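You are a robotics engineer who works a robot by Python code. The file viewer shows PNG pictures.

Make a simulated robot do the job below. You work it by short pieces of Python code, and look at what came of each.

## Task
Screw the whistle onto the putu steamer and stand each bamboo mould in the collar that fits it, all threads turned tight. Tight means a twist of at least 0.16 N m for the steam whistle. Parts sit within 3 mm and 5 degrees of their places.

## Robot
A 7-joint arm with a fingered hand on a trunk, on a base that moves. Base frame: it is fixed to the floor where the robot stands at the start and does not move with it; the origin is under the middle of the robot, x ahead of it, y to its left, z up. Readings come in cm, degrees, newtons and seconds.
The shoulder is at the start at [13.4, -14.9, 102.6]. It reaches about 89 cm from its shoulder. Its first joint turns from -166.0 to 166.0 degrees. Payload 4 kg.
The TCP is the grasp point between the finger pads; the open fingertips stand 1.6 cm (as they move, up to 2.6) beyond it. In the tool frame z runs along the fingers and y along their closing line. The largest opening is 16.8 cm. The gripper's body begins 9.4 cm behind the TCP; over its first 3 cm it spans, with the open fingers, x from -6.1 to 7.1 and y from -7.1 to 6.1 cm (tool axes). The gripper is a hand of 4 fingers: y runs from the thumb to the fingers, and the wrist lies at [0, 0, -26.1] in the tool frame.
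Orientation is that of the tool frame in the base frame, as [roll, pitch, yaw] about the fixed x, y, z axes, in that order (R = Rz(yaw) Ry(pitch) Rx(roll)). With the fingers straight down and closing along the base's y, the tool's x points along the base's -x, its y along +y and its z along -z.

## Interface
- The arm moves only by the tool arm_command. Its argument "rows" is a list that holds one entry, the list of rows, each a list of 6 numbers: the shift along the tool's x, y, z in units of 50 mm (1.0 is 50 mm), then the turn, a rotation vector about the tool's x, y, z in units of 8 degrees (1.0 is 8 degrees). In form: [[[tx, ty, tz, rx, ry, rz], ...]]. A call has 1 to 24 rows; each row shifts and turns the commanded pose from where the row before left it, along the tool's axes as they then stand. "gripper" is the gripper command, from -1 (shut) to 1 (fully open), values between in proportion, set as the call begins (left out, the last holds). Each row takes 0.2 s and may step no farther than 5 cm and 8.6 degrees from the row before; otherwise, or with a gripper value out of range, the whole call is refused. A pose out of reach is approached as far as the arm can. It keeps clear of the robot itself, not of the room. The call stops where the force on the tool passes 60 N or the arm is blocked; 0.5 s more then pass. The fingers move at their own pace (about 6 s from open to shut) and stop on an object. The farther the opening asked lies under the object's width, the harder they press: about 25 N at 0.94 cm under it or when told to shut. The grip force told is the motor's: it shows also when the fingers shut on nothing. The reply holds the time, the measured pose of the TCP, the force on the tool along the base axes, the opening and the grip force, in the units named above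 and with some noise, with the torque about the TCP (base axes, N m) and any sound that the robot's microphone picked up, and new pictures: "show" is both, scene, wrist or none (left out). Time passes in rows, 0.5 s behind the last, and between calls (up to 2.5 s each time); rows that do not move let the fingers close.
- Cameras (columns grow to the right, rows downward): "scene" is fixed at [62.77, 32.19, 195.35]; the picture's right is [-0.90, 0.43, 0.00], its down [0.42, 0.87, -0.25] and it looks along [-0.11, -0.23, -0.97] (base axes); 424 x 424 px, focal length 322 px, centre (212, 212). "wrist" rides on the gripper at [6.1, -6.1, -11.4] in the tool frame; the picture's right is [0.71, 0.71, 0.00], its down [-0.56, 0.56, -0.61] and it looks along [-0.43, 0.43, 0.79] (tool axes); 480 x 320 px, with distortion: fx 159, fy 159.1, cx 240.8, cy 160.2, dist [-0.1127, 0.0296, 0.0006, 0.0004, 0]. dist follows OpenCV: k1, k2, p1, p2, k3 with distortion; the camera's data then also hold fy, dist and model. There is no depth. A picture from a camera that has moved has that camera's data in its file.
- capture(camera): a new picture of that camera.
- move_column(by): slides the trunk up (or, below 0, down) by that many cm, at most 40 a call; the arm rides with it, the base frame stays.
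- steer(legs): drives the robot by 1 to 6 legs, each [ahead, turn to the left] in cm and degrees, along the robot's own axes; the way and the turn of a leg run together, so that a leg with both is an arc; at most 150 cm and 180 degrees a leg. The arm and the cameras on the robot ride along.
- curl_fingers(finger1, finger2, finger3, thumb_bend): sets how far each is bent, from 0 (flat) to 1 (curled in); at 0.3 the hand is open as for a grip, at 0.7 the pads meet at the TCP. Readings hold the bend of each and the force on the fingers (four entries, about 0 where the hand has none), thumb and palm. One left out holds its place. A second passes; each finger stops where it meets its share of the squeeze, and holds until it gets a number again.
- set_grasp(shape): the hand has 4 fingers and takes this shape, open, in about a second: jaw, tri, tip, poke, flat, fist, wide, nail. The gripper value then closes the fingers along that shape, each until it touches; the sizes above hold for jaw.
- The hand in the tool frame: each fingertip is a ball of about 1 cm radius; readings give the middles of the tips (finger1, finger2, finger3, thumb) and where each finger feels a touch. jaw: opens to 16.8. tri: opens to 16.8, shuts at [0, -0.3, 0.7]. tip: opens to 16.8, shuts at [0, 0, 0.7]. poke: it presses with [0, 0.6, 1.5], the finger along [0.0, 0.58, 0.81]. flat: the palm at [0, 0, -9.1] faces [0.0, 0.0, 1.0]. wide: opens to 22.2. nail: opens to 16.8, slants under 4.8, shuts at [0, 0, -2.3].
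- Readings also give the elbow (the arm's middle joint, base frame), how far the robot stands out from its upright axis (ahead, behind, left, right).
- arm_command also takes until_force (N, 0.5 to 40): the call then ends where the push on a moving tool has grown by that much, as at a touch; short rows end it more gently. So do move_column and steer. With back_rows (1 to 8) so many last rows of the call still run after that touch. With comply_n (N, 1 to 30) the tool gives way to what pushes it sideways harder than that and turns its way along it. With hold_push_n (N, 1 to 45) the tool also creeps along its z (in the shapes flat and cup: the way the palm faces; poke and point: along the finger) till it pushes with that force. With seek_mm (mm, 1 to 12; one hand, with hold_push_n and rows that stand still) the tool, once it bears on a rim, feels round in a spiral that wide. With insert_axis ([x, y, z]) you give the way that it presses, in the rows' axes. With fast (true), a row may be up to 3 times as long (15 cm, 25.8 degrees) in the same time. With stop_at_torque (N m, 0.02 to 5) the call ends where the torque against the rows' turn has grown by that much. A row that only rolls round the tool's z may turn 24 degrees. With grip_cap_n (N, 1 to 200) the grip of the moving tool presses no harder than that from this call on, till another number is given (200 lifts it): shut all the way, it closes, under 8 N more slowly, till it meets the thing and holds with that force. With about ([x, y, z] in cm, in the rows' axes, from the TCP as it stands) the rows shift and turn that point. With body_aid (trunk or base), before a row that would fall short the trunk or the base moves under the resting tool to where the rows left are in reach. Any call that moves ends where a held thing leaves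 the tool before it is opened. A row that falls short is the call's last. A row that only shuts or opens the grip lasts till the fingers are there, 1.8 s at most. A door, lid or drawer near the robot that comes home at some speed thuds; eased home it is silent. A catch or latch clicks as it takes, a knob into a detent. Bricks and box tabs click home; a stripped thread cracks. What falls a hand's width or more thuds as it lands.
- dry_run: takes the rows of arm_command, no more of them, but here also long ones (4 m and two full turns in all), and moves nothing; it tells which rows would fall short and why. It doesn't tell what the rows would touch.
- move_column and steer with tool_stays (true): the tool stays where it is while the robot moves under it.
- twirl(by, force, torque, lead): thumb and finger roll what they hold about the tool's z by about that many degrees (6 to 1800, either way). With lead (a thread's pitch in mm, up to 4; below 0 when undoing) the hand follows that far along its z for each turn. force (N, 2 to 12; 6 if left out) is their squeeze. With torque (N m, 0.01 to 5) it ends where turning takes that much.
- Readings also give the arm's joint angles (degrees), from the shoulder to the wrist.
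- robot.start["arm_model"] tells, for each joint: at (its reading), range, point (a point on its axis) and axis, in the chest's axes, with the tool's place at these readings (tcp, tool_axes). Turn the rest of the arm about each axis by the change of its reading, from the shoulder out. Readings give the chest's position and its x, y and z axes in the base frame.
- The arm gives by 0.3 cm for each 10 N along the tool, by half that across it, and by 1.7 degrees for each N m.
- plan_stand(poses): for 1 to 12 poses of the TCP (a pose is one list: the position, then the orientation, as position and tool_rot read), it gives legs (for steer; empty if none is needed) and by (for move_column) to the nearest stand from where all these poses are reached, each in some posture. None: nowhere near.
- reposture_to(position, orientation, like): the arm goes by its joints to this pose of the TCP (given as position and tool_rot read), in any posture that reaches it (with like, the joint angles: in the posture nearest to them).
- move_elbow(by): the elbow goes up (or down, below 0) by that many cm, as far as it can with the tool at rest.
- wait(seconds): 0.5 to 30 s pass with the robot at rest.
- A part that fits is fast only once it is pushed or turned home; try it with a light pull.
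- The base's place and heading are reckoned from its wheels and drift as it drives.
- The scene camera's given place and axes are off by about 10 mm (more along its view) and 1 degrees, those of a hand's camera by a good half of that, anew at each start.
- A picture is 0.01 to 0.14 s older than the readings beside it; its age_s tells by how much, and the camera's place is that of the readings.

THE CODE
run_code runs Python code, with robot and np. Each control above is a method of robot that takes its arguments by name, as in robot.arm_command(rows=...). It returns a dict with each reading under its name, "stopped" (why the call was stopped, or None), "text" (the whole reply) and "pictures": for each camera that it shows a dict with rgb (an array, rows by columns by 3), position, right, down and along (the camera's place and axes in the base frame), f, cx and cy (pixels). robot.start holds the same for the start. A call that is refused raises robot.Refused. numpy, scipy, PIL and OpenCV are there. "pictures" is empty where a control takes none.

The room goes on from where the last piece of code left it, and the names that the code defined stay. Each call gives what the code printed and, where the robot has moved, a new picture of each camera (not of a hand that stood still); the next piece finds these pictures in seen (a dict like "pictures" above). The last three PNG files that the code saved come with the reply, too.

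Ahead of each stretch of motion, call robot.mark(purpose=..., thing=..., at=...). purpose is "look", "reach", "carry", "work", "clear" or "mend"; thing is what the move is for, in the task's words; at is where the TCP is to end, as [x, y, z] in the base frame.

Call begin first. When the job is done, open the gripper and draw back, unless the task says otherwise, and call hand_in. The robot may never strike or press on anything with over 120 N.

Request:
begin()

```text
The code runs in /workdir/runs/start0.
time: 0.0
position: [44.54, -24.54, 103.89]
tool_rot: [180.0, -0.1, -180.0]
ft_force: [0.0, 0.3, 0.8]
moment: [-0.01, -0.01, -0.03]
opening: 16.8
gripper_force: 0.0
shape: jaw
bend: [0.3, 0.3, 0.3, 0.3]
finger forces: [0.0, 0.0, 0.0, 0.0, 0.1, 0.0]
fingertips: [[9.32, 0.0, 0.66], [0.02, 9.3, 0.66], [-9.32, 0.04, 0.76], [0.05, -9.3, 0.73]]
joint angles: [63.6, -46.3, 1.9, 108.7, 0.0, 69.4, -107.3]
elbow: [17.78, -16.21, 136.58]
trunk travel left (down, up): [-59.0, 0.0]
robot x, y, heading: [-0.01, -0.28, -0.0]
stands out: [54.9, 25.5, 26.7, 35.1]
chest position: [0.02, -0.05, 110.75]
chest axes: [[1.0, 0.0, 0.0], [0.0, 1.0, 0.0], [0.0, 0.0, 1.0]]
at 0 s; pictures: scene, wrist
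```

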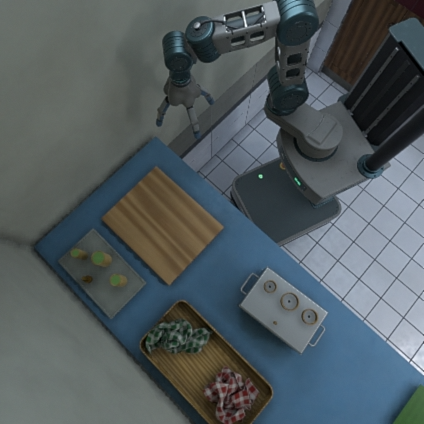

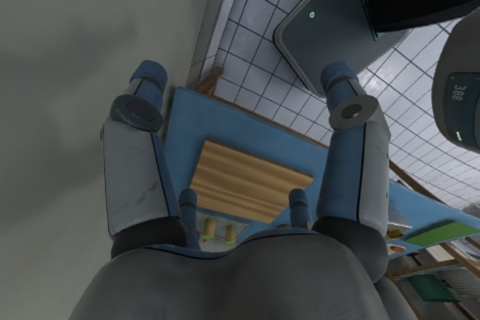

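```python
import numpy as np, cv2, json
from PIL import Image
s=robot.start
for k,v in s.items():
    if k not in('pictures',): print(k, v)
for k,v in s['pictures'].items():
    print(k,{a:(b if a!='rgb' else b.shape) for a,b in v.items()})
sc=s['pictures']['scene']
def crop(img,x0,y0,x1,y1,k,name):
    im=Image.fromarray(img[y0:y1,x0:x1].astype(np.uint8)).resize(((x1-x0)*k,(y1-y0)*k),Image.BICUBIC); im.save(name)
ims=[robot.capture(camera='scene') for i in range(12)]
print(ims[0].keys())
```

```text
stopped None
text time: 0.0
position: [44.54, -24.54, 103.89]
tool_rot: [180.0, -0.1, -180.0]
ft_force: [0.0, 0.3, 0.8]
moment: [-0.01, -0.01, -0.03]
opening: 16.8
gripper_force: 0.0
shape: jaw
bend: [0.3, 0.3, 0.3, 0.3]
finger forces: [0.0, 0.0, 0.0, 0.0, 0.1, 0.0]
fingertips: [[9.32, 0.0, 0.66], [0.02, 9.3, 0.66], [-9.32, 0.04, 0.76], [0.05, -9.3, 0.73]]
joint angles: [63.6, -46.3, 1.9, 108.7, 0.0, 69.4, -107.3]
elbow: [17.78, -16.21, 136.58]
trunk travel left (down, up): [-59.0, 0.0]
robot x, y, heading: [-0.01, -0.28, -0.0]
stands out: [54.9, 25.5, 26.7, 35.1]
chest position: [0.02, -0.05, 110.75]
chest axes: [[1.0, 0.0, 0.0], [0.0, 1.0, 0.0], [0.0, 0.0, 1.0]]
time 0.0
position [44.54, -24.54, 103.89]
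tool_rot [180.0, -0.1, -180.0]
ft_force [0.0, 0.3, 0.8]
moment [-0.01, -0.01, -0.03]
opening 16.8
gripper_force 0.0
shape jaw
bend [0.3, 0.3, 0.3, 0.3]
finger forces [0.0, 0.0, 0.0, 0.0, 0.1, 0.0]
fingertips [[9.32, 0.0, 0.66], [0.02, 9.3, 0.66], [-9.32, 0.04, 0.76], [0.05, -9.3, 0.73]]
joint angles [63.6, -46.3, 1.9, 108.7, 0.0, 69.4, -107.3]
elbow [17.78, -16.21, 136.58]
trunk travel left (down, up) [-59.0, 0.0]
robot x, y, heading [-0.01, -0.28, -0.0]
stands out [54.9, 25.5, 26.7, 35.1]
chest position [0.02, -0.05, 110.75]
chest axes [[1.0, 0.0, 0.0], [0.0, 1.0, 0.0], [0.0, 0.0, 1.0]]
arm_model {'at': [63.64, -46.32, 1.86, 108.73, -0.01, 69.41, -107.32], 'range': [[-164.0, 164.0], [-135.0, 135.0], [-84.0, 118.0], [2.0, 147.0], [-84.0, 84.0], [-115.0, 115.0], [-172.0, 172.0]], 'point': [[6.0, 0.0, -15.97], [13.37, -14.87, -7.97], [13.37, -14.87, 0.01], [17.61, -16.19, 26.1], [37.72, -22.47, 22.03], [44.42, -24.55, 19.4], [44.42, -24.55, 12.4]], 'axis': [[0.0, 0.0, -1.0], [0.0, 0.0, -1.0], [0.2978, 0.9546, 0.0], [0.2978, 0.9546, 0.0], [-0.3357, 0.1047, -0.9361], [0.2977, 0.9547, 0.0], [0.0, 0.0, -1.0]], 'slides': [False, False, False, False, False, False, False], 'tcp': [44.42, -24.55, -6.68], 'tool_axes': [[-1.0, 0.0, 0.0], [0.0, 1.0, 0.0], [0.0, 0.0, -1.0]]}
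scene {'position': array([ 62.77,  32.19, 195.35]), 'right': array([-0.902 ,  0.4318,  0.    ]), 'down': array([ 0.4176,  0.8724, -0.254 ]), 'along': array([-0.1097, -0.2291, -0.9672]), 'f': 321.7, 'cx': 212.0, 'cy': 212.0, 'age_s': 0.034, 'rgb': (424, 424, 3)}
wrist {'position': array([ 38.23, -30.72, 115.28]), 'right': array([-7.074e-01,  7.068e-01,  2.000e-04]), 'down': array([0.5575, 0.5579, 0.6148]), 'along': array([ 0.4343,  0.435 , -0.7888]), 'f': 159.0, 'cx': 240.8, 'cy': 160.2, 'fy': 159.1, 'dist': array([-0.1127,  0.0296,  0.0006,  0.0004,  0.    ]), 'model': 'radial', 'age_s': 0.016, 'rgb': (320, 480, 3)}
dict_keys(['stopped', 'text', 'taken', 'pictures'])
at 0 s; pictures: none, as the robot has not moved
```

```python
def avg(cam,n=12):
    ps=[robot.capture(camera=cam)['pictures'][cam] for i in range(n)]
    p=dict(ps[-1]); p['rgb']=np.mean([q['rgb'].astype(float) for q in ps],0)
    for k in ('position','right','down','along'): p[k]=np.mean([q[k] for q in ps],0)
    return p
def crop(img,x0,y0,x1,y1,k,name,gain=1.0,grid=0):
    a=np.clip(img[y0:y1,x0:x1].astype(np.float32)*gain,0,255)
    a=np.clip(cv2.resize(a,None,fx=k,fy=k,interpolation=cv2.INTER_CUBIC),0,255).astype(np.uint8).copy()
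    if grid:
        for x in range((x0//grid+1)*grid,x1,grid):
            X=int((x-x0+.5)*k); cv2.line(a,(X,0),(X,8),(255,255,0),1); cv2.putText(a,str(x),(X-12,20),0,.4,(255,255,0),1)
        for y in range((y0//grid+1)*grid,y1,grid):
            Y=int((y-y0+.5)*k); cv2.line(a,(0,Y),(8,Y),(255,255,0),1); cv2.putText(a,str(y),(10,Y+4),0,.4,(255,255,0),1)
    Image.fromarray(a).save(name); return a
S0=avg('scene',24); W0=avg('wrist',24)
crop(S0['rgb'],50,220,155,325,9,'a.png',1.7,10)
crop(S0['rgb'],230,258,335,363,9,'b.png',1.4,10)
crop(W0['rgb'],170,190,290,270,8,'c.png',1.7,10);
```

```text
at 0 s; pictures: a.png, b.png, c.png
```

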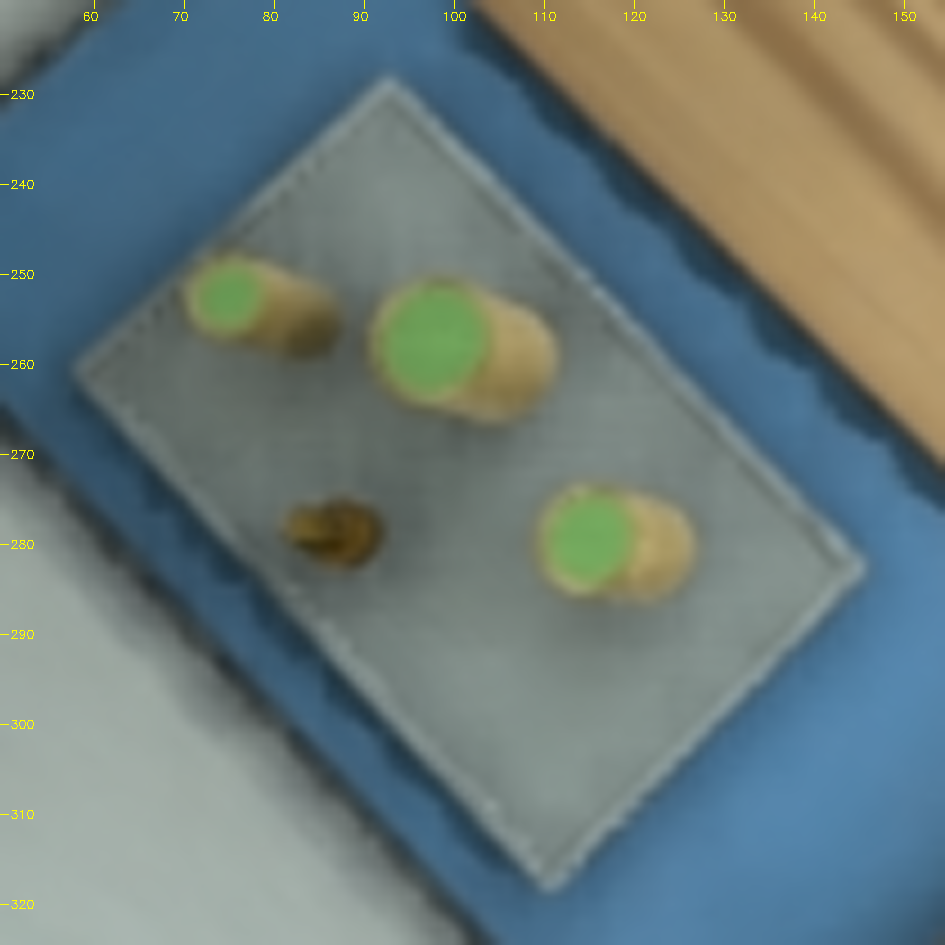

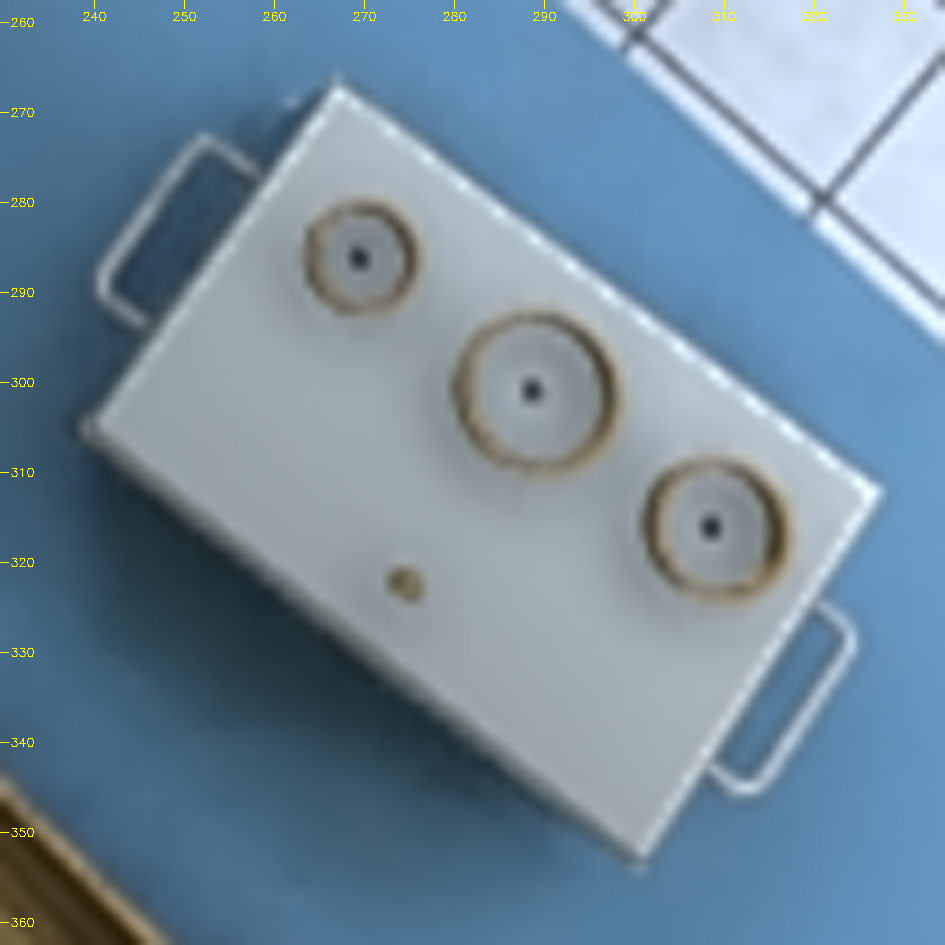

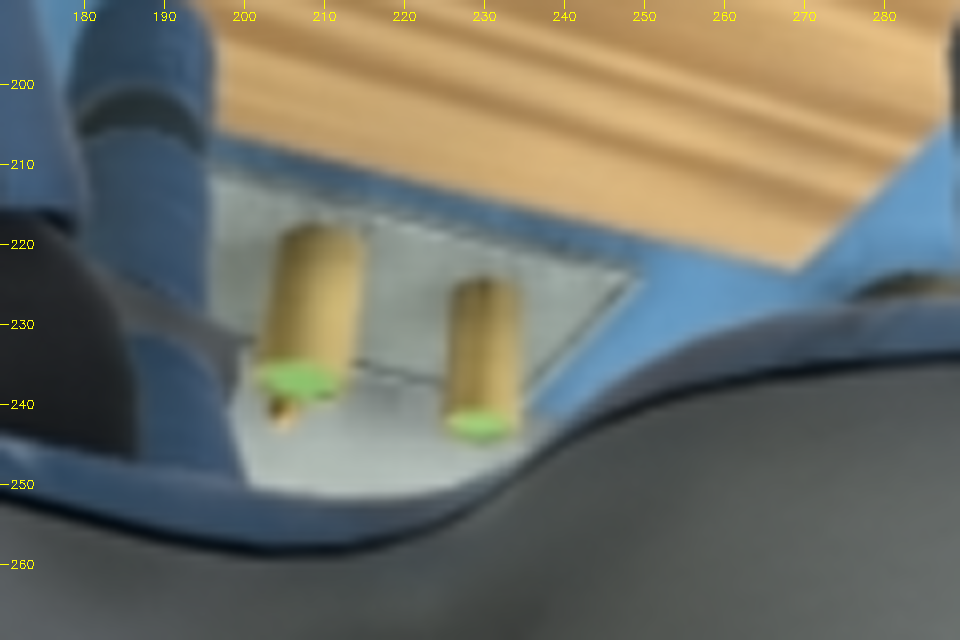

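```python
from scipy.spatial.transform import Rotation as Ro, Slerp
from scipy.optimize import least_squares
np.set_printoptions(precision=2,suppress=True,linewidth=150)
def Kd(p):
    return np.array([[p['f'],0,p['cx']-.5],[0,p.get('fy',p['f']),p['cy']-.5],[0,0,1.]]), np.array(p.get('dist',np.zeros(5)),float)
def Rc(p): return np.array([p['right'],p['down'],p['along']]).T
def ray(p,u,v):
    K,d=Kd(p)
    xy=cv2.undistortPointsIter(np.array([[[u,v]]],float),K,d,None,None,(3,100,1e-9))[0,0]
    r=Rc(p)@np.array([xy[0],xy[1],1]); return np.array(p['position'],float), r/np.linalg.norm(r)
def atz(p,u,v,z):
    o,r=ray(p,u,v); return o+r*(z-o[2])/r[2]
def proj(p,X):
    K,d=Kd(p); X=np.atleast_2d(X).astype(float)
    Xc=(X-p['position'])@Rc(p)
    return cv2.projectPoints(Xc,np.zeros(3),np.zeros(3),K,d)[0][:,0]
def tri(*obs):
    A=np.zeros((3,3));b=np.zeros(3);rs=[]
    for p,u,v in obs:
        o,r=ray(p,u,v);M=np.eye(3)-np.outer(r,r);A+=M;b+=M@o;rs.append((o,M))
    X=np.linalg.solve(A,b); return X,np.array([np.linalg.norm(M@(X-o)) for o,M in rs])
print('big top',tri((S0,97.7,257.5),(W0,207,237)))
print('mid top',tri((S0,115,279.5),(W0,229.7,242.5)))
print('tray corner',tri((S0,145.5,282.5),(W0,250,224)))
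print('board corner',tri((S0,169,285),(W0,269,223.3)))
crop(S0['rgb'],0,0,424,424,3,'a.png',1.4,20)
crop(W0['rgb'],0,0,480,320,3,'b.png',1.4,20);
```

```text
big top (array([92.16,  4.12, 85.43]), array([0.11, 0.11]))
mid top (array([89.32, 13.66, 85.51]), array([0.32, 0.32]))
tray corner (array([81.56, 18.13, 78.23]), array([0.46, 0.46]))
board corner (array([74.35, 22.52, 79.09]), array([0.36, 0.36]))
at 0 s; pictures: a.png, b.png
```

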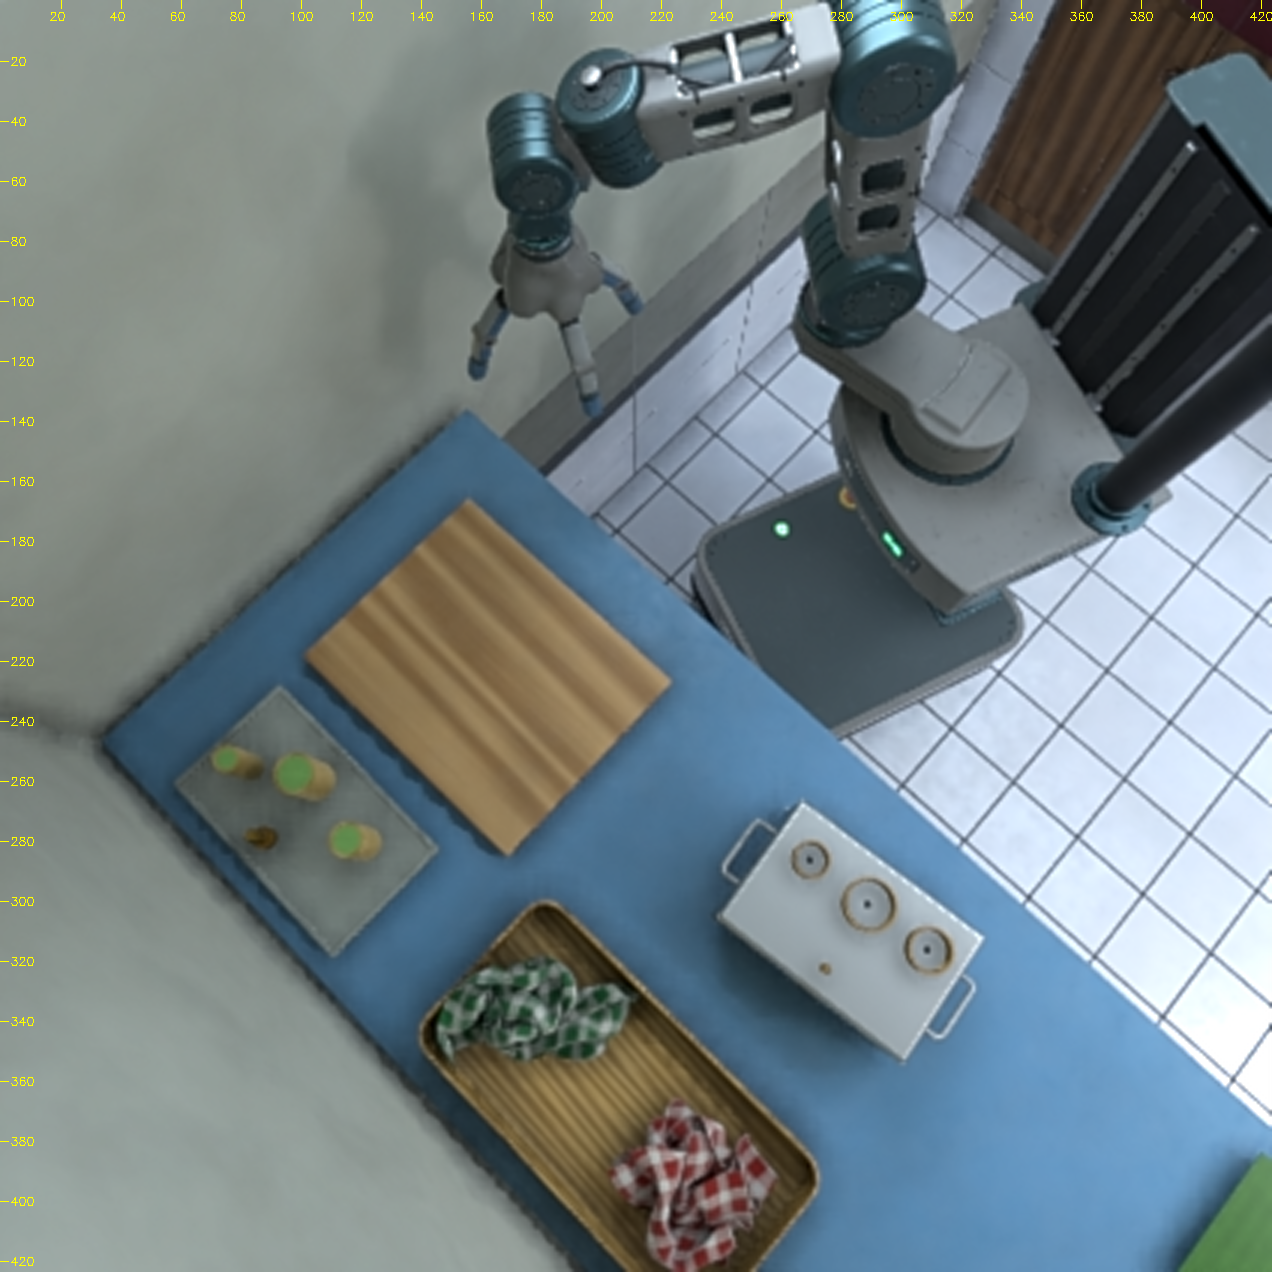

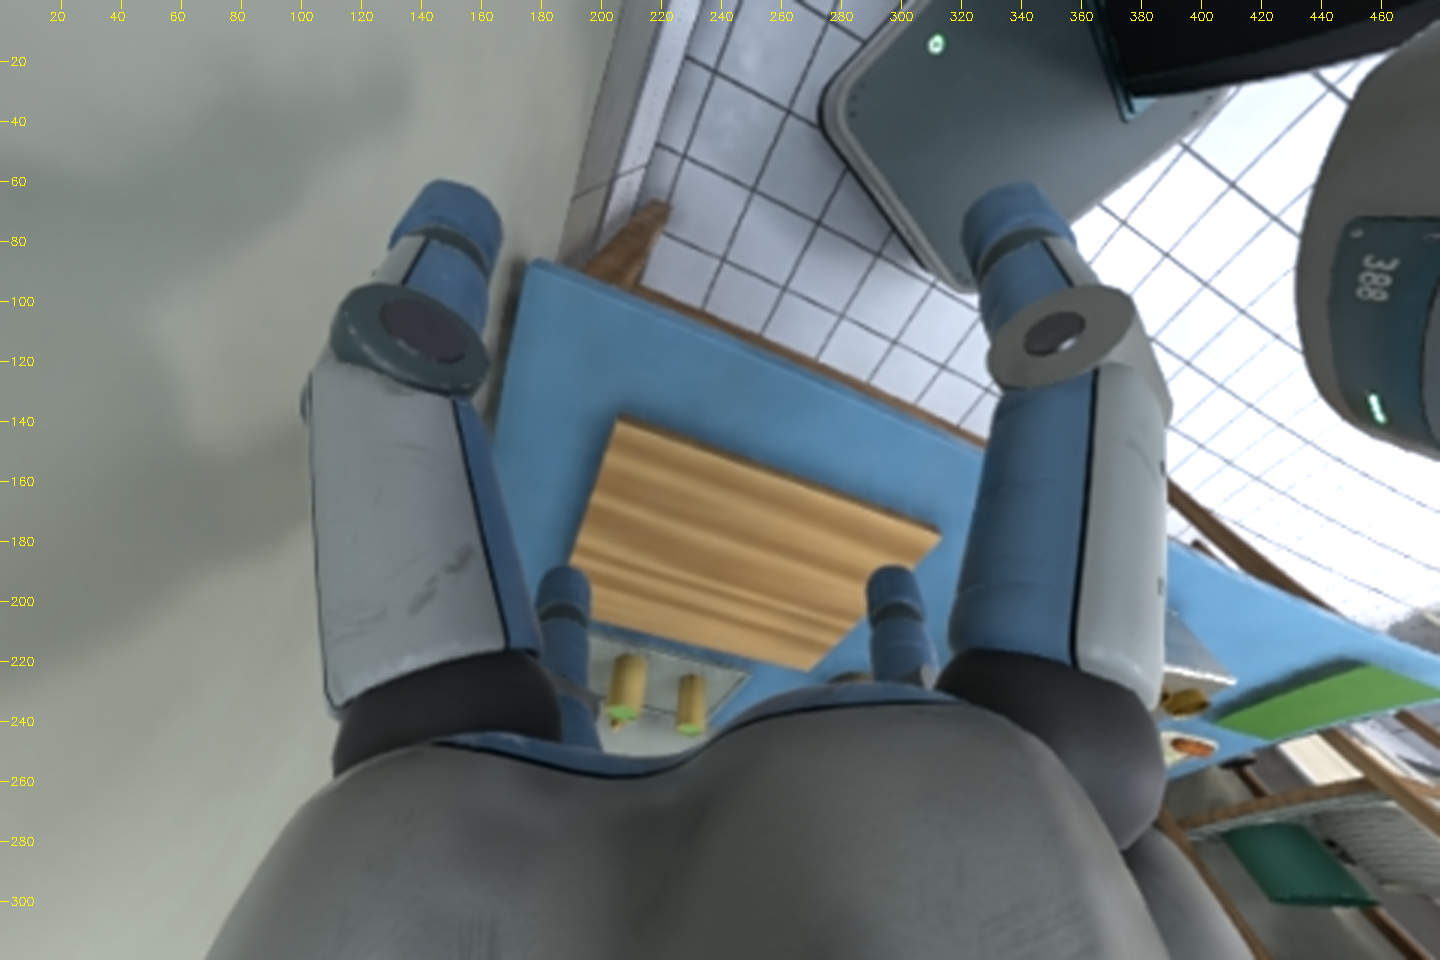

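```python
print('table corner',tri((S0,154.5,136.5),(W0,177,86)))
print('board c1',tri((S0,156,166),(W0,205.5,138)))
print('board c2',tri((S0,223.5,227),(W0,313.5,178.5)))
print('led',tri((S0,260,176),(W0,311.5,14.3)))
print('steamer corner',tri((S0,327.5,312),(W0,411,226.5)))
print('mid collar',tri((S0,309,316.5),(W0,395,235)))
for n,uv in dict(c0=(154.5,136.5),c1=(34,248),front=(424,378),back=(195,423),wh=(88,279),sm=(83,255),big=(104,259),mid=(120.5,280.3),t0=(93,228),t1=(58,261),t2=(110.5,318.5),t3=(145.5,282.5)).items(): print(n,atz(S0,*uv,77.5))
for n,uv in dict(sm=(269.4,286.2),big=(288.7,301),mid=(308.5,316),stub=(274.5,322.4),a=(267,267),b=(327.5,312),c=(300.5,352.5),d=(239,305)).items(): print(n,atz(S0,*uv,89))
tips=np.array([[9.32,0,.7],[0,9.3,.7],[-9.3,0,.7],[0,-9.3,.7]])*[-1,1,-1]+[44.54,-24.54,103.89]
print(proj(S0,tips)); print(proj(W0,tips))
print([m for m in dir(robot) if not m.startswith('_')])
```

```text
table corner (array([ 56.21, -35.93,  73.31]), array([0.33, 0.33]))
board c1 (array([ 60.96, -21.95,  76.94]), array([0.2, 0.2]))
board c2 (array([47.46, 11.97, 78.61]), array([0.64, 0.64]))
led (array([  7.62, -16.1 ,  21.73]), array([1.16, 1.16]))
steamer corner (array([30.74, 52.66, 87.97]), array([0.76, 0.76]))
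mid collar (array([37.02, 51.07, 89.5 ]), array([0.85, 0.85]))
c0 [ 56.64 -33.87  77.5 ]
c1 [114.28 -11.4   77.5 ]
front [10.28 86.64 77.5 ]
back [84.71 65.68 77.5 ]
wh [100.21   7.73  77.5 ]
sm [98.9  -1.18 77.5 ]
big [92.49  3.5  77.5 ]
mid [89.85 13.19 77.5 ]
t0 [92.1 -9.1 77.5]
t1 [107.85  -3.05  77.5 ]
t2 [97.78 23.84 77.5 ]
t3 [82.06 17.78 77.5 ]
sm [44.63 37.5  89.  ]
big [41.25 44.2  89.  ]
mid [37.84 50.88 89.  ]
stub [48.41 47.94 89.  ]
a [42.44 31.76 89.  ]
b [31.83 52.43 89.  ]
c [45.39 59.08 89.  ]
d [56.09 38.46 89.  ]
[[212.58  96.51]
 [198.77 130.82]
 [160.21 118.49]
 [174.97  84.93]]
[[329.36  82.09]
 [293.46 198.5 ]
 [185.56 198.43]
 [149.15  82.4 ]]
['Refused', 'start']
at 0 s; pictures: none, as the robot has not moved
```

```python
poses=[[100.2,7.7,79,180,0,111],[100.2,7.7,94,180,0,111],[98.9,-1.2,83,180,0,111],[98.9,-1.2,95,180,0,111],[92.5,3.5,83,180,0,111],[89.8,13.2,83,180,0,111],
[44.6,37.5,94,180,0,150],[37.8,50.9,94,180,0,150],[37.8,50.9,104,180,0,150],[48.4,47.9,90,180,0,150]]
print(robot.plan_stand(poses=poses))
print(robot.plan_stand(poses=poses[:2]))
print(robot.plan_stand(poses=poses[:4]))
a=np.radians(21.0);U=np.array([np.cos(a),np.sin(a),0]);V=np.array([-np.sin(a),np.cos(a),0])
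def uv_(X): return np.array([X@U,X@V,X[2]])
crop(S0['rgb'],0,200,130,330,8,'a.png',2.0,10)
crop(S0['rgb'],150,40,424,270,5,'b.png',1.4,10);
```

```text
{'stopped': None, 'text': 'legs: None\nby: None', 'legs': None, 'by': None, 'pictures': {}}
{'stopped': None, 'text': 'legs: [[0.0, -14.0], [30.92, 0.0], [0.0, 44.0]]\nby: 0.0', 'legs': [[0.0, -14.0], [30.92, 0.0], [0.0, 44.0]], 'by': 0.0, 'pictures': {}}
{'stopped': None, 'text': 'legs: [[0.0, -14.0], [30.92, 0.0], [0.0, 44.0]]\nby: 0.0', 'legs': [[0.0, -14.0], [30.92, 0.0], [0.0, 44.0]], 'by': 0.0, 'pictures': {}}
at 0 s; pictures: scene, wrist, a.png, b.png
```

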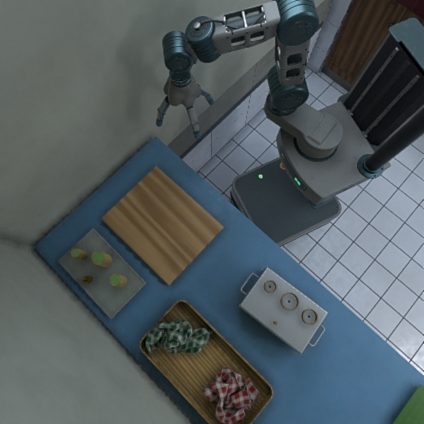

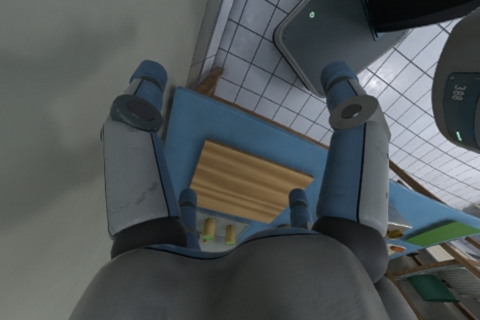

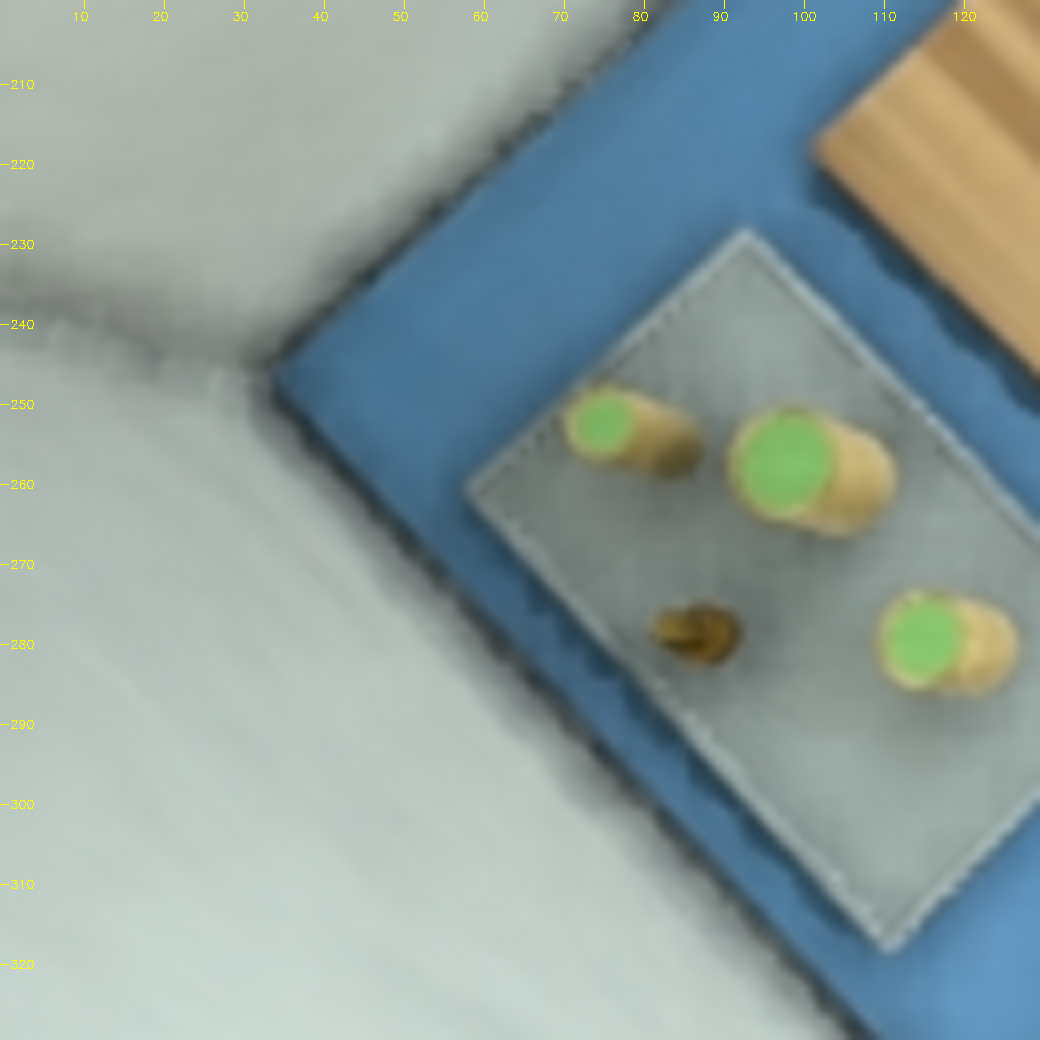

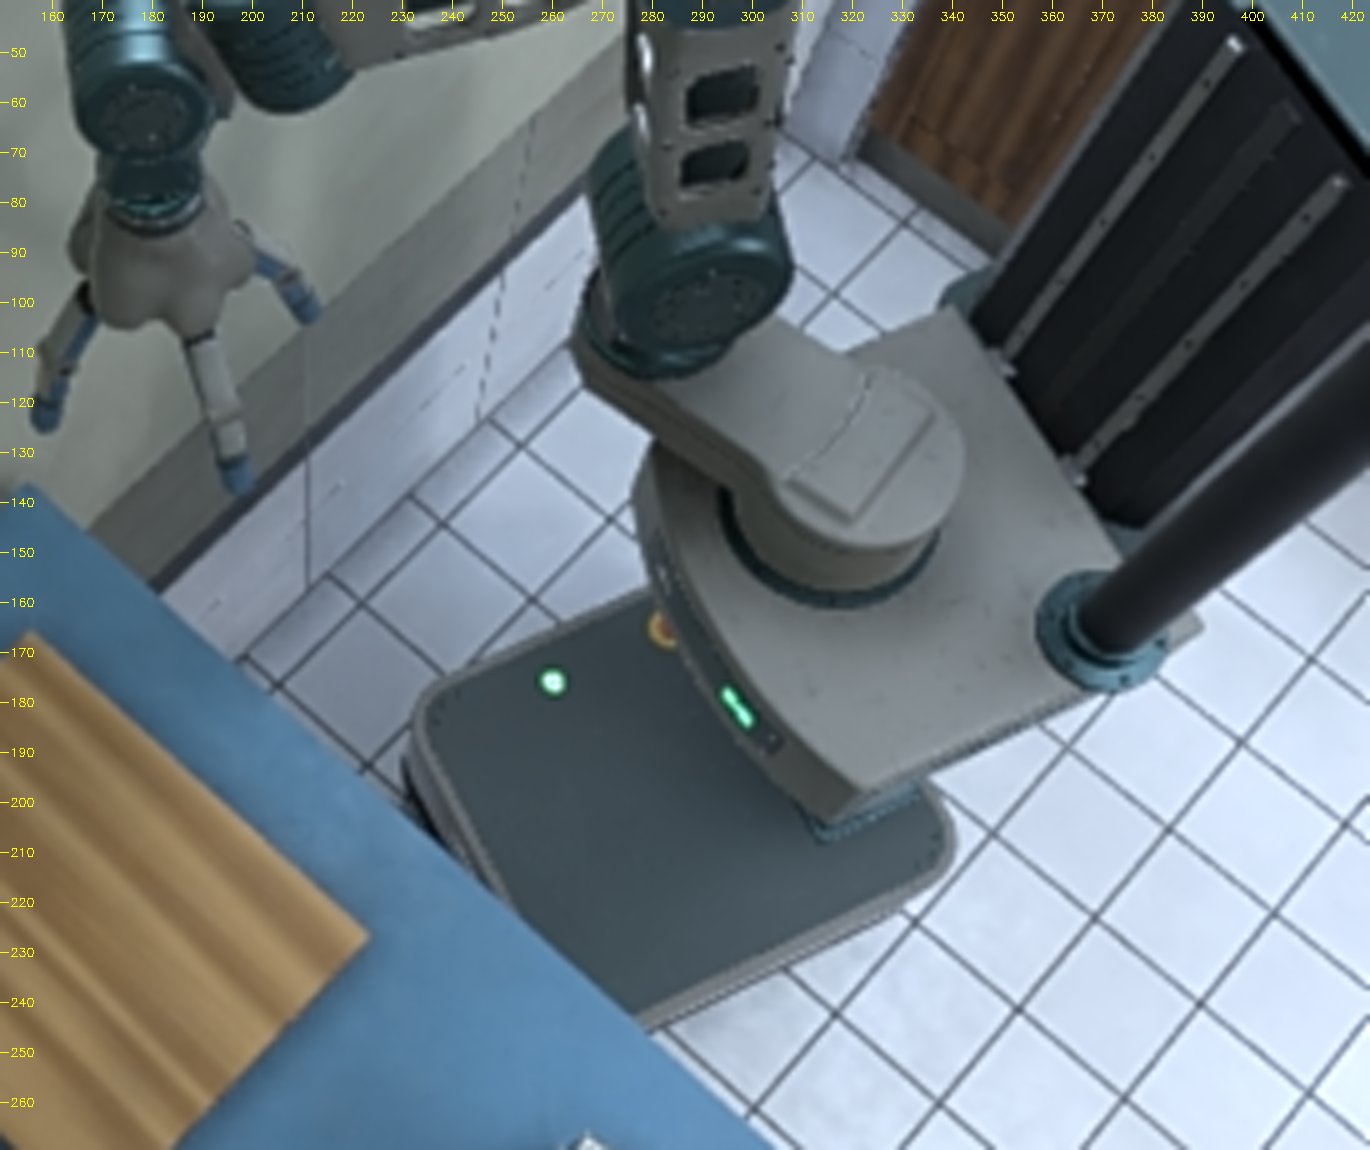

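```python
AM=robot.start['arm_model']
def fk(q,allpts=False):
    R=np.eye(3);t=np.zeros(3);pts=[]
    for i in range(7):
        p=np.array(AM['point'][i]);ax=np.array(AM['axis'][i]);ax=ax/np.linalg.norm(ax)
        pts.append(R@p+t)
        Ri=Ro.from_rotvec(ax*np.radians(q[i]-AM['at'][i])).as_matrix()
        t=t+R@(p-Ri@p);R=R@Ri
    P=R@np.array(AM['tcp'])+t;T=R@np.array(AM['tool_axes']).T
    return (P,T,np.array(pts)) if allpts else (P,T)
for q in ([0,0,0,0,0,0,0],[0,0,90,2,0,88,0],[0,0,95,2,0,83,0],[0,0,80,20,0,80,0],[0,0,70,40,0,70,0]):
    P,T,pts=fk(q,True);print(q,P,T[:,2],pts[3],pts[5])
def stand(poses):
    r=robot.plan_stand(poses=poses)
    if r['legs'] is None: return None
    x=y=h=0
    for d,t in r['legs']:
        x+=d*np.cos(np.radians(h+t/2));y+=d*np.sin(np.radians(h+t/2));h+=t
    return np.array([x,y,h,r['by']]),uv_(np.array([x,y,0]))
for idx in ([0],[2],[4],[5],[6],[7],[9],[0,9],[2,6],[4,7],[5,7],[0,2,9],[0,6],[0,7],[4,5,6,7,9]):
    print(idx,stand([poses[i] for i in idx]))
for n,uv,z in [('plat front',(288,168),88),('plat L',(322,198),88),('plat R',(280,130),88),('plat back',(339,101),88),('base FR',(234,181),22),('base FL',(275,245),22),('base BL',(340,210),22),('wall floor',(198,172),0),('wall floor',(263,109),0)]:
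    print(n,atz(S0,*uv,z),uv_(atz(S0,*uv,z)))
print(tri((S0,296.7,180.7),(W0,458.7,135.7)))
print(uv_(atz(W0,222,68,0)),uv_(atz(W0,218,48,0)),uv_(atz(W0,228,19,0)))
```

```text
[0, 0, 0, 0, 0, 0, 0] [22.58  0.   80.96] [-0. -0.  1.] [26.19  0.   26.23] [22.58  0.01 54.88]
[0, 0, 90, 2, 0, 88, 0] [ 77.57  -0.   -27.06] [-0. -0. -1.] [48.82  0.   -3.58] [77.57  0.   -0.98]
[0, 0, 95, 2, 0, 83, 0] [ 77.28  -0.   -31.85] [-0. -0. -1.] [48.4   0.   -5.85] [77.28  0.   -5.77]
[0, 0, 80, 20, 0, 80, 0] [ 77.88  -0.   -26.48] [-0. -0. -1.] [49.04  0.    1.03] [77.88  0.   -0.4 ]
[0, 0, 70, 40, 0, 70, 0] [ 76.61  -0.   -26.89] [-0. -0. -1.] [48.46  0.    5.6 ] [76.61  0.   -0.81]
[0] (array([30.  , -7.48, 30.  ,  0.  ]), array([ 25.33, -17.73,   0.  ]))
[2] (array([30.  , -7.48, 30.  ,  0.  ]), array([ 25.33, -17.73,   0.  ]))
[4] (array([30.  , -7.48, 15.  ,  0.  ]), array([ 25.33, -17.73,   0.  ]))
[5] (array([22.51,  7.49, 30.  ,  0.  ]), array([23.7 , -1.08,  0.  ]))
[6] (array([ 7.51, 14.99,  0.  ,  0.  ]), array([12.38, 11.31,  0.  ]))
[7] (array([ 7.49, 22.51,  0.  ,  0.  ]), array([15.06, 18.33,  0.  ]))
[9] (array([ 7.49, 22.51,  0.  ,  0.  ]), array([15.06, 18.33,  0.  ]))
[0, 9] None
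[2, 6] (array([30.  , -7.48, 30.  ,  0.  ]), array([ 25.33, -17.73,   0.  ]))
[4, 7] (array([22.5, 15. , 15. ,  0. ]), array([26.38,  5.94,  0.  ]))
[5, 7] (array([22.5, 15. , 15. ,  0. ]), array([26.38,  5.94,  0.  ]))
[0, 2, 9] None
[0, 6] (array([30.  , -7.48, 30.  ,  0.  ]), array([ 25.33, -17.73,   0.  ]))
[0, 7] None
[4, 5, 6, 7, 9] (array([22.5, 15. , 15. ,  0. ]), array([26.38,  5.94,  0.  ]))
plat front [18.96  4.07 88.  ] [19.16 -3.   88.  ]
plat L [13.72 19.02 88.  ] [19.62 12.84 88.  ]
plat R [ 14.31 -10.4   88.  ] [  9.63 -14.83  88.  ]
plat back [-11.72 -11.44  88.  ] [-15.04  -6.48  88.  ]
base FR [ 23.73 -19.57  22.  ] [ 15.14 -26.78  22.  ]
base FL [20.16 22.94 22.  ] [27.04 14.19 22.  ]
base BL [-21.92  21.3   22.  ] [-12.83  27.74  22.  ]
wall floor [ 37.07 -41.76   0.  ] [ 19.65 -52.27   0.  ]
wall floor [-22.57 -64.34   0.  ] [-44.12 -51.98   0.  ]
(array([18.16,  9.67, 89.6 ]), array([0.97, 0.97]))
[ 42.41 -47.52   0.  ] [ 32.62 -53.89   0.  ] [ 16.53 -53.72   0.  ]
at 0 s; pictures: scene, wrist
```

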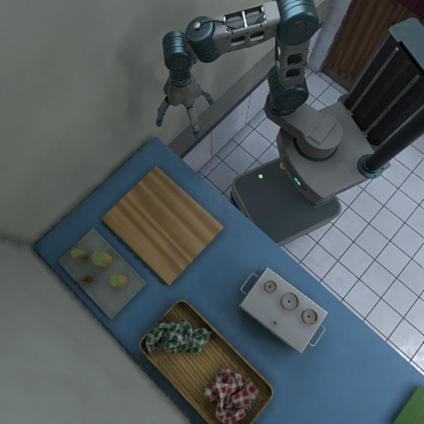

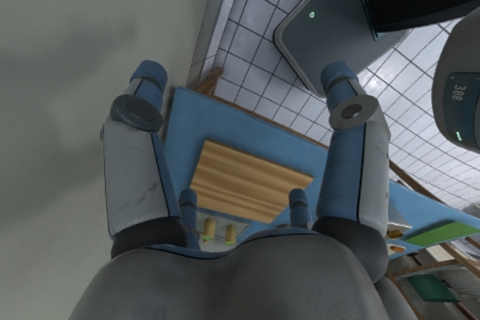

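```python
def Rdown(psi): return Ro.from_euler('xyz',[180,0,psi],degrees=True).as_matrix()
def pose(r): return np.array(r['position'],float),Ro.from_euler('xyz',r['tool_rot'],degrees=True).as_matrix()
def rows_from(P,R,pts):
    rows=[]
    for P2,R2 in pts:
        rows.append([float(x) for x in np.r_[R.T@(P2-P)/5.0, Ro.from_matrix(R.T@R2).as_rotvec(degrees=True)/8.0]]);P,R=P2,R2
    return rows
def line(P,R,P2,R2,n):
    rv=Ro.from_matrix(R.T@R2).as_rotvec()
    return [(P+(np.array(P2)-P)*t,R@Ro.from_rotvec(rv*t).as_matrix()) for t in np.arange(1,n+1)/n]
P,R=pose(robot.start)
for tgt,psi in [((70,-10,80),90),((73,-10,80),90),((75,-10,80),90),((76.5,-10,80),90),((73,-10,95),90),((35,45,92),130),((28,52,100),130)]:
    r=robot.dry_run(rows=[rows_from(P,R,line(P,R,np.array(tgt,float),Rdown(psi),20))])
    print(tgt,r['text'])
```

```text
(70, -10, 80) every row is in reach
fingertips at the last pose, as now bent (base frame): [[69.9, -0.7, 79.4], [79.2, -10.0, 79.4], [69.9, -19.3, 79.4], [60.6, -10.0, 79.4]]
(73, -10, 80) every row is in reach
fingertips at the last pose, as now bent (base frame): [[72.9, -0.7, 79.4], [82.2, -10.0, 79.4], [72.9, -19.3, 79.4], [63.6, -10.0, 79.4]]
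(75, -10, 80) every row is in reach
fingertips at the last pose, as now bent (base frame): [[74.9, -0.7, 79.4], [84.2, -10.0, 79.4], [74.9, -19.3, 79.4], [65.6, -10.0, 79.4]]
(76.5, -10, 80) every row is in reach
fingertips at the last pose, as now bent (base frame): [[76.4, -0.7, 79.4], [85.7, -10.0, 79.4], [76.4, -19.3, 79.4], [67.1, -10.0, 79.4]]
(73, -10, 95) every row is in reach
fingertips at the last pose, as now bent (base frame): [[72.9, -0.7, 94.4], [82.2, -10.0, 94.4], [72.9, -19.3, 94.4], [63.6, -10.0, 94.4]]
(35, 45, 92) every row is in reach
fingertips at the last pose, as now bent (base frame): [[28.9, 52.1, 91.2], [42.0, 51.0, 91.2], [40.8, 37.9, 91.2], [27.7, 39.0, 91.2]]
(28, 52, 100) every row is in reach
fingertips at the last pose, as now bent (base frame): [[21.9, 59.1, 99.2], [35.0, 58.0, 99.2], [33.8, 44.9, 99.2], [20.7, 46.0, 99.2]]
at 0 s; pictures: scene, wrist
```

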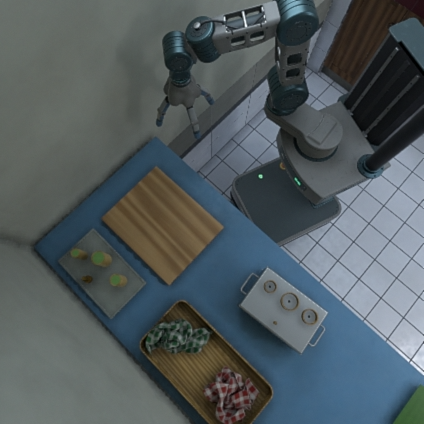

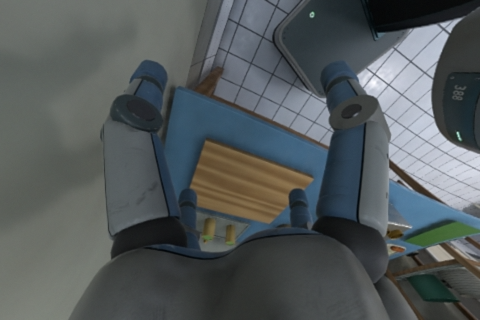

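```python
for uv in [(432,100),(436,70),(450,30),(440,130),(458.7,135.7)]:
    o,r=ray(W0,*uv)
    print(uv,[o+r*(x-o[0])/r[0] for x in (15,18.5)])
print(stand([[60,45,92,180,0,130],[96,12,83,180,0,111]]))
print(stand([[60,35,92,180,0,130],[98,16,83,180,0,111]]))
print(stand([[104,16,83,180,0,111]]),stand([[108,16,83,180,0,111]]),stand([[114,16,83,180,0,111]]),stand([[124,16,83,180,0,111]]),stand([[140,16,83,180,0,111]]))
```

```text
(432, 100) [array([15.  ,  4.78, 83.02]), array([18.5 , -0.57, 87.88])]
(436, 70) [array([15.  , -3.14, 84.47]), array([18.5 , -7.3 , 89.12])]
(450, 30) [array([ 15.  , -10.15,  86.44]), array([ 18.5 , -13.25,  90.79])]
(440, 130) [array([15.  , 14.29, 83.75]), array([18.5 ,  7.51, 88.5 ])]
(458.7, 135.7) [array([15.  , 13.87, 87.23]), array([18.5 ,  7.15, 91.46])]
(array([22.51,  7.49, 30.  ,  0.  ]), array([23.7 , -1.08,  0.  ]))
(array([22.51,  7.49, 30.  ,  0.  ]), array([23.7 , -1.08,  0.  ]))
None None None None None
at 0 s; pictures: scene, wrist
```

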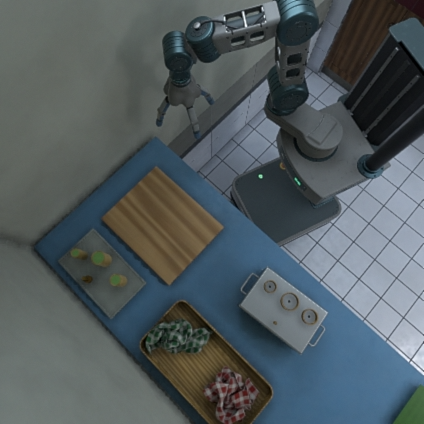

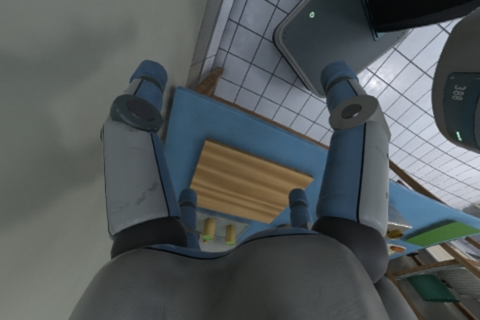

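```python
robot.mark(purpose="reach",thing="steam whistle",at=[76.6,-3.2,103.9])
r=robot.steer(legs=[[27,20]])
print(r['text']); last=r
S1=avg('scene',16);W1=avg('wrist',16)
crop(W1['rgb'],0,0,480,320,3,'a.png',1.4,20);
```

```text
time: 1.9
position: [75.87, -3.33, 103.93]
tool_rot: [-179.9, 0.0, -159.9]
ft_force: [1.3, -1.2, -0.6]
moment: [0.0, 0.0, -0.01]
opening: 16.8
gripper_force: 0.1
shape: jaw
bend: [0.3, 0.3, 0.3, 0.3]
finger forces: [0.0, 0.0, 0.1, 0.1, 0.0, 0.0]
fingertips: [[9.32, 0.0, 0.66], [0.02, 9.3, 0.66], [-9.32, 0.04, 0.76], [0.05, -9.3, 0.73]]
joint angles: [63.6, -46.3, 1.9, 108.6, 0.1, 69.5, -107.4]
elbow: [47.7, -4.5, 136.82]
trunk travel left (down, up): [-59.0, 0.0]
robot x, y, heading: [25.42, 4.41, 19.9]
stands out: [54.8, 25.5, 26.7, 35.1]
chest position: [25.69, 4.46, 110.59]
chest axes: [[0.9391, 0.3438, 0.0008], [-0.3438, 0.9391, 0.0001], [-0.0007, -0.0004, 1.0]]
at 2 s; pictures: scene, wrist, a.png
```

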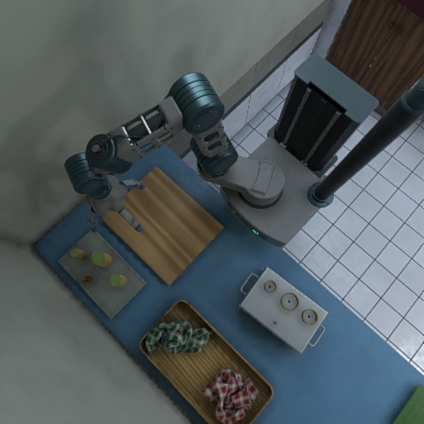

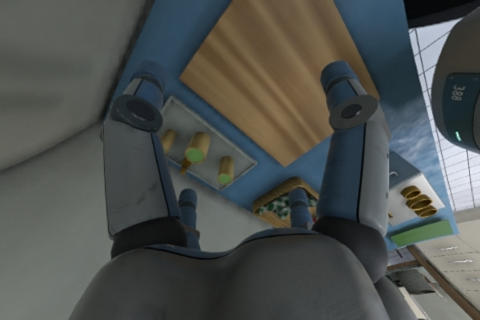

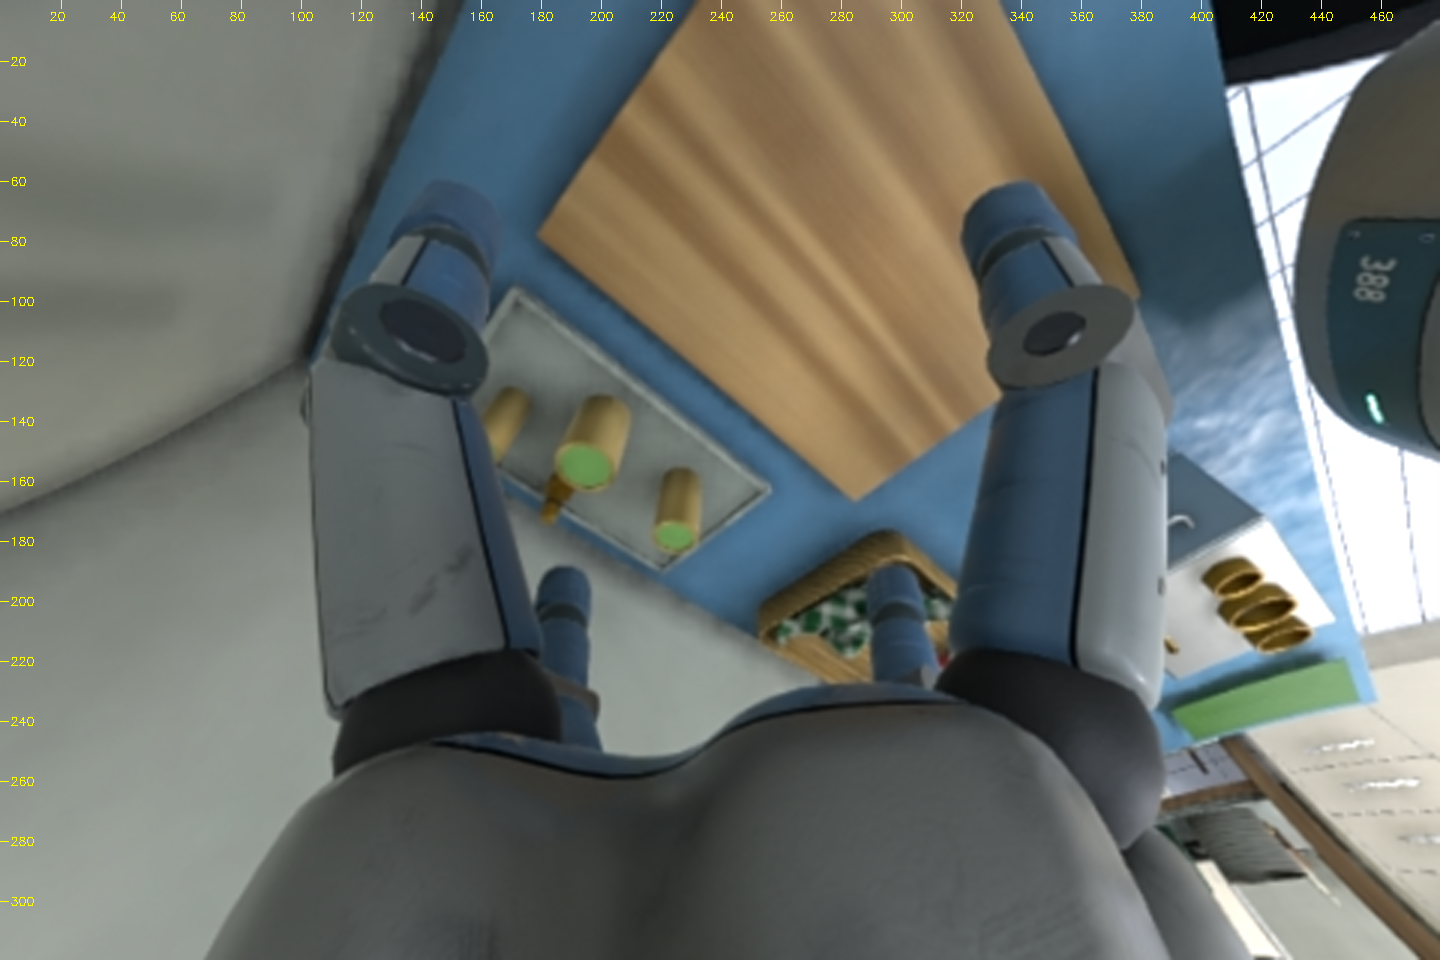

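```python
W1['tool']=pose(last); W0['tool']=pose(robot.start)
crop(W1['rgb'],155,85,295,200,8,'a.png',1.7,10)
crop(W1['rgb'],380,150,460,240,11,'b.png',1.1,10)
crop(W1['rgb'],0,60,140,190,7,'c.png',2.2,10);
```

```text
at 2 s; pictures: a.png, b.png, c.png
```

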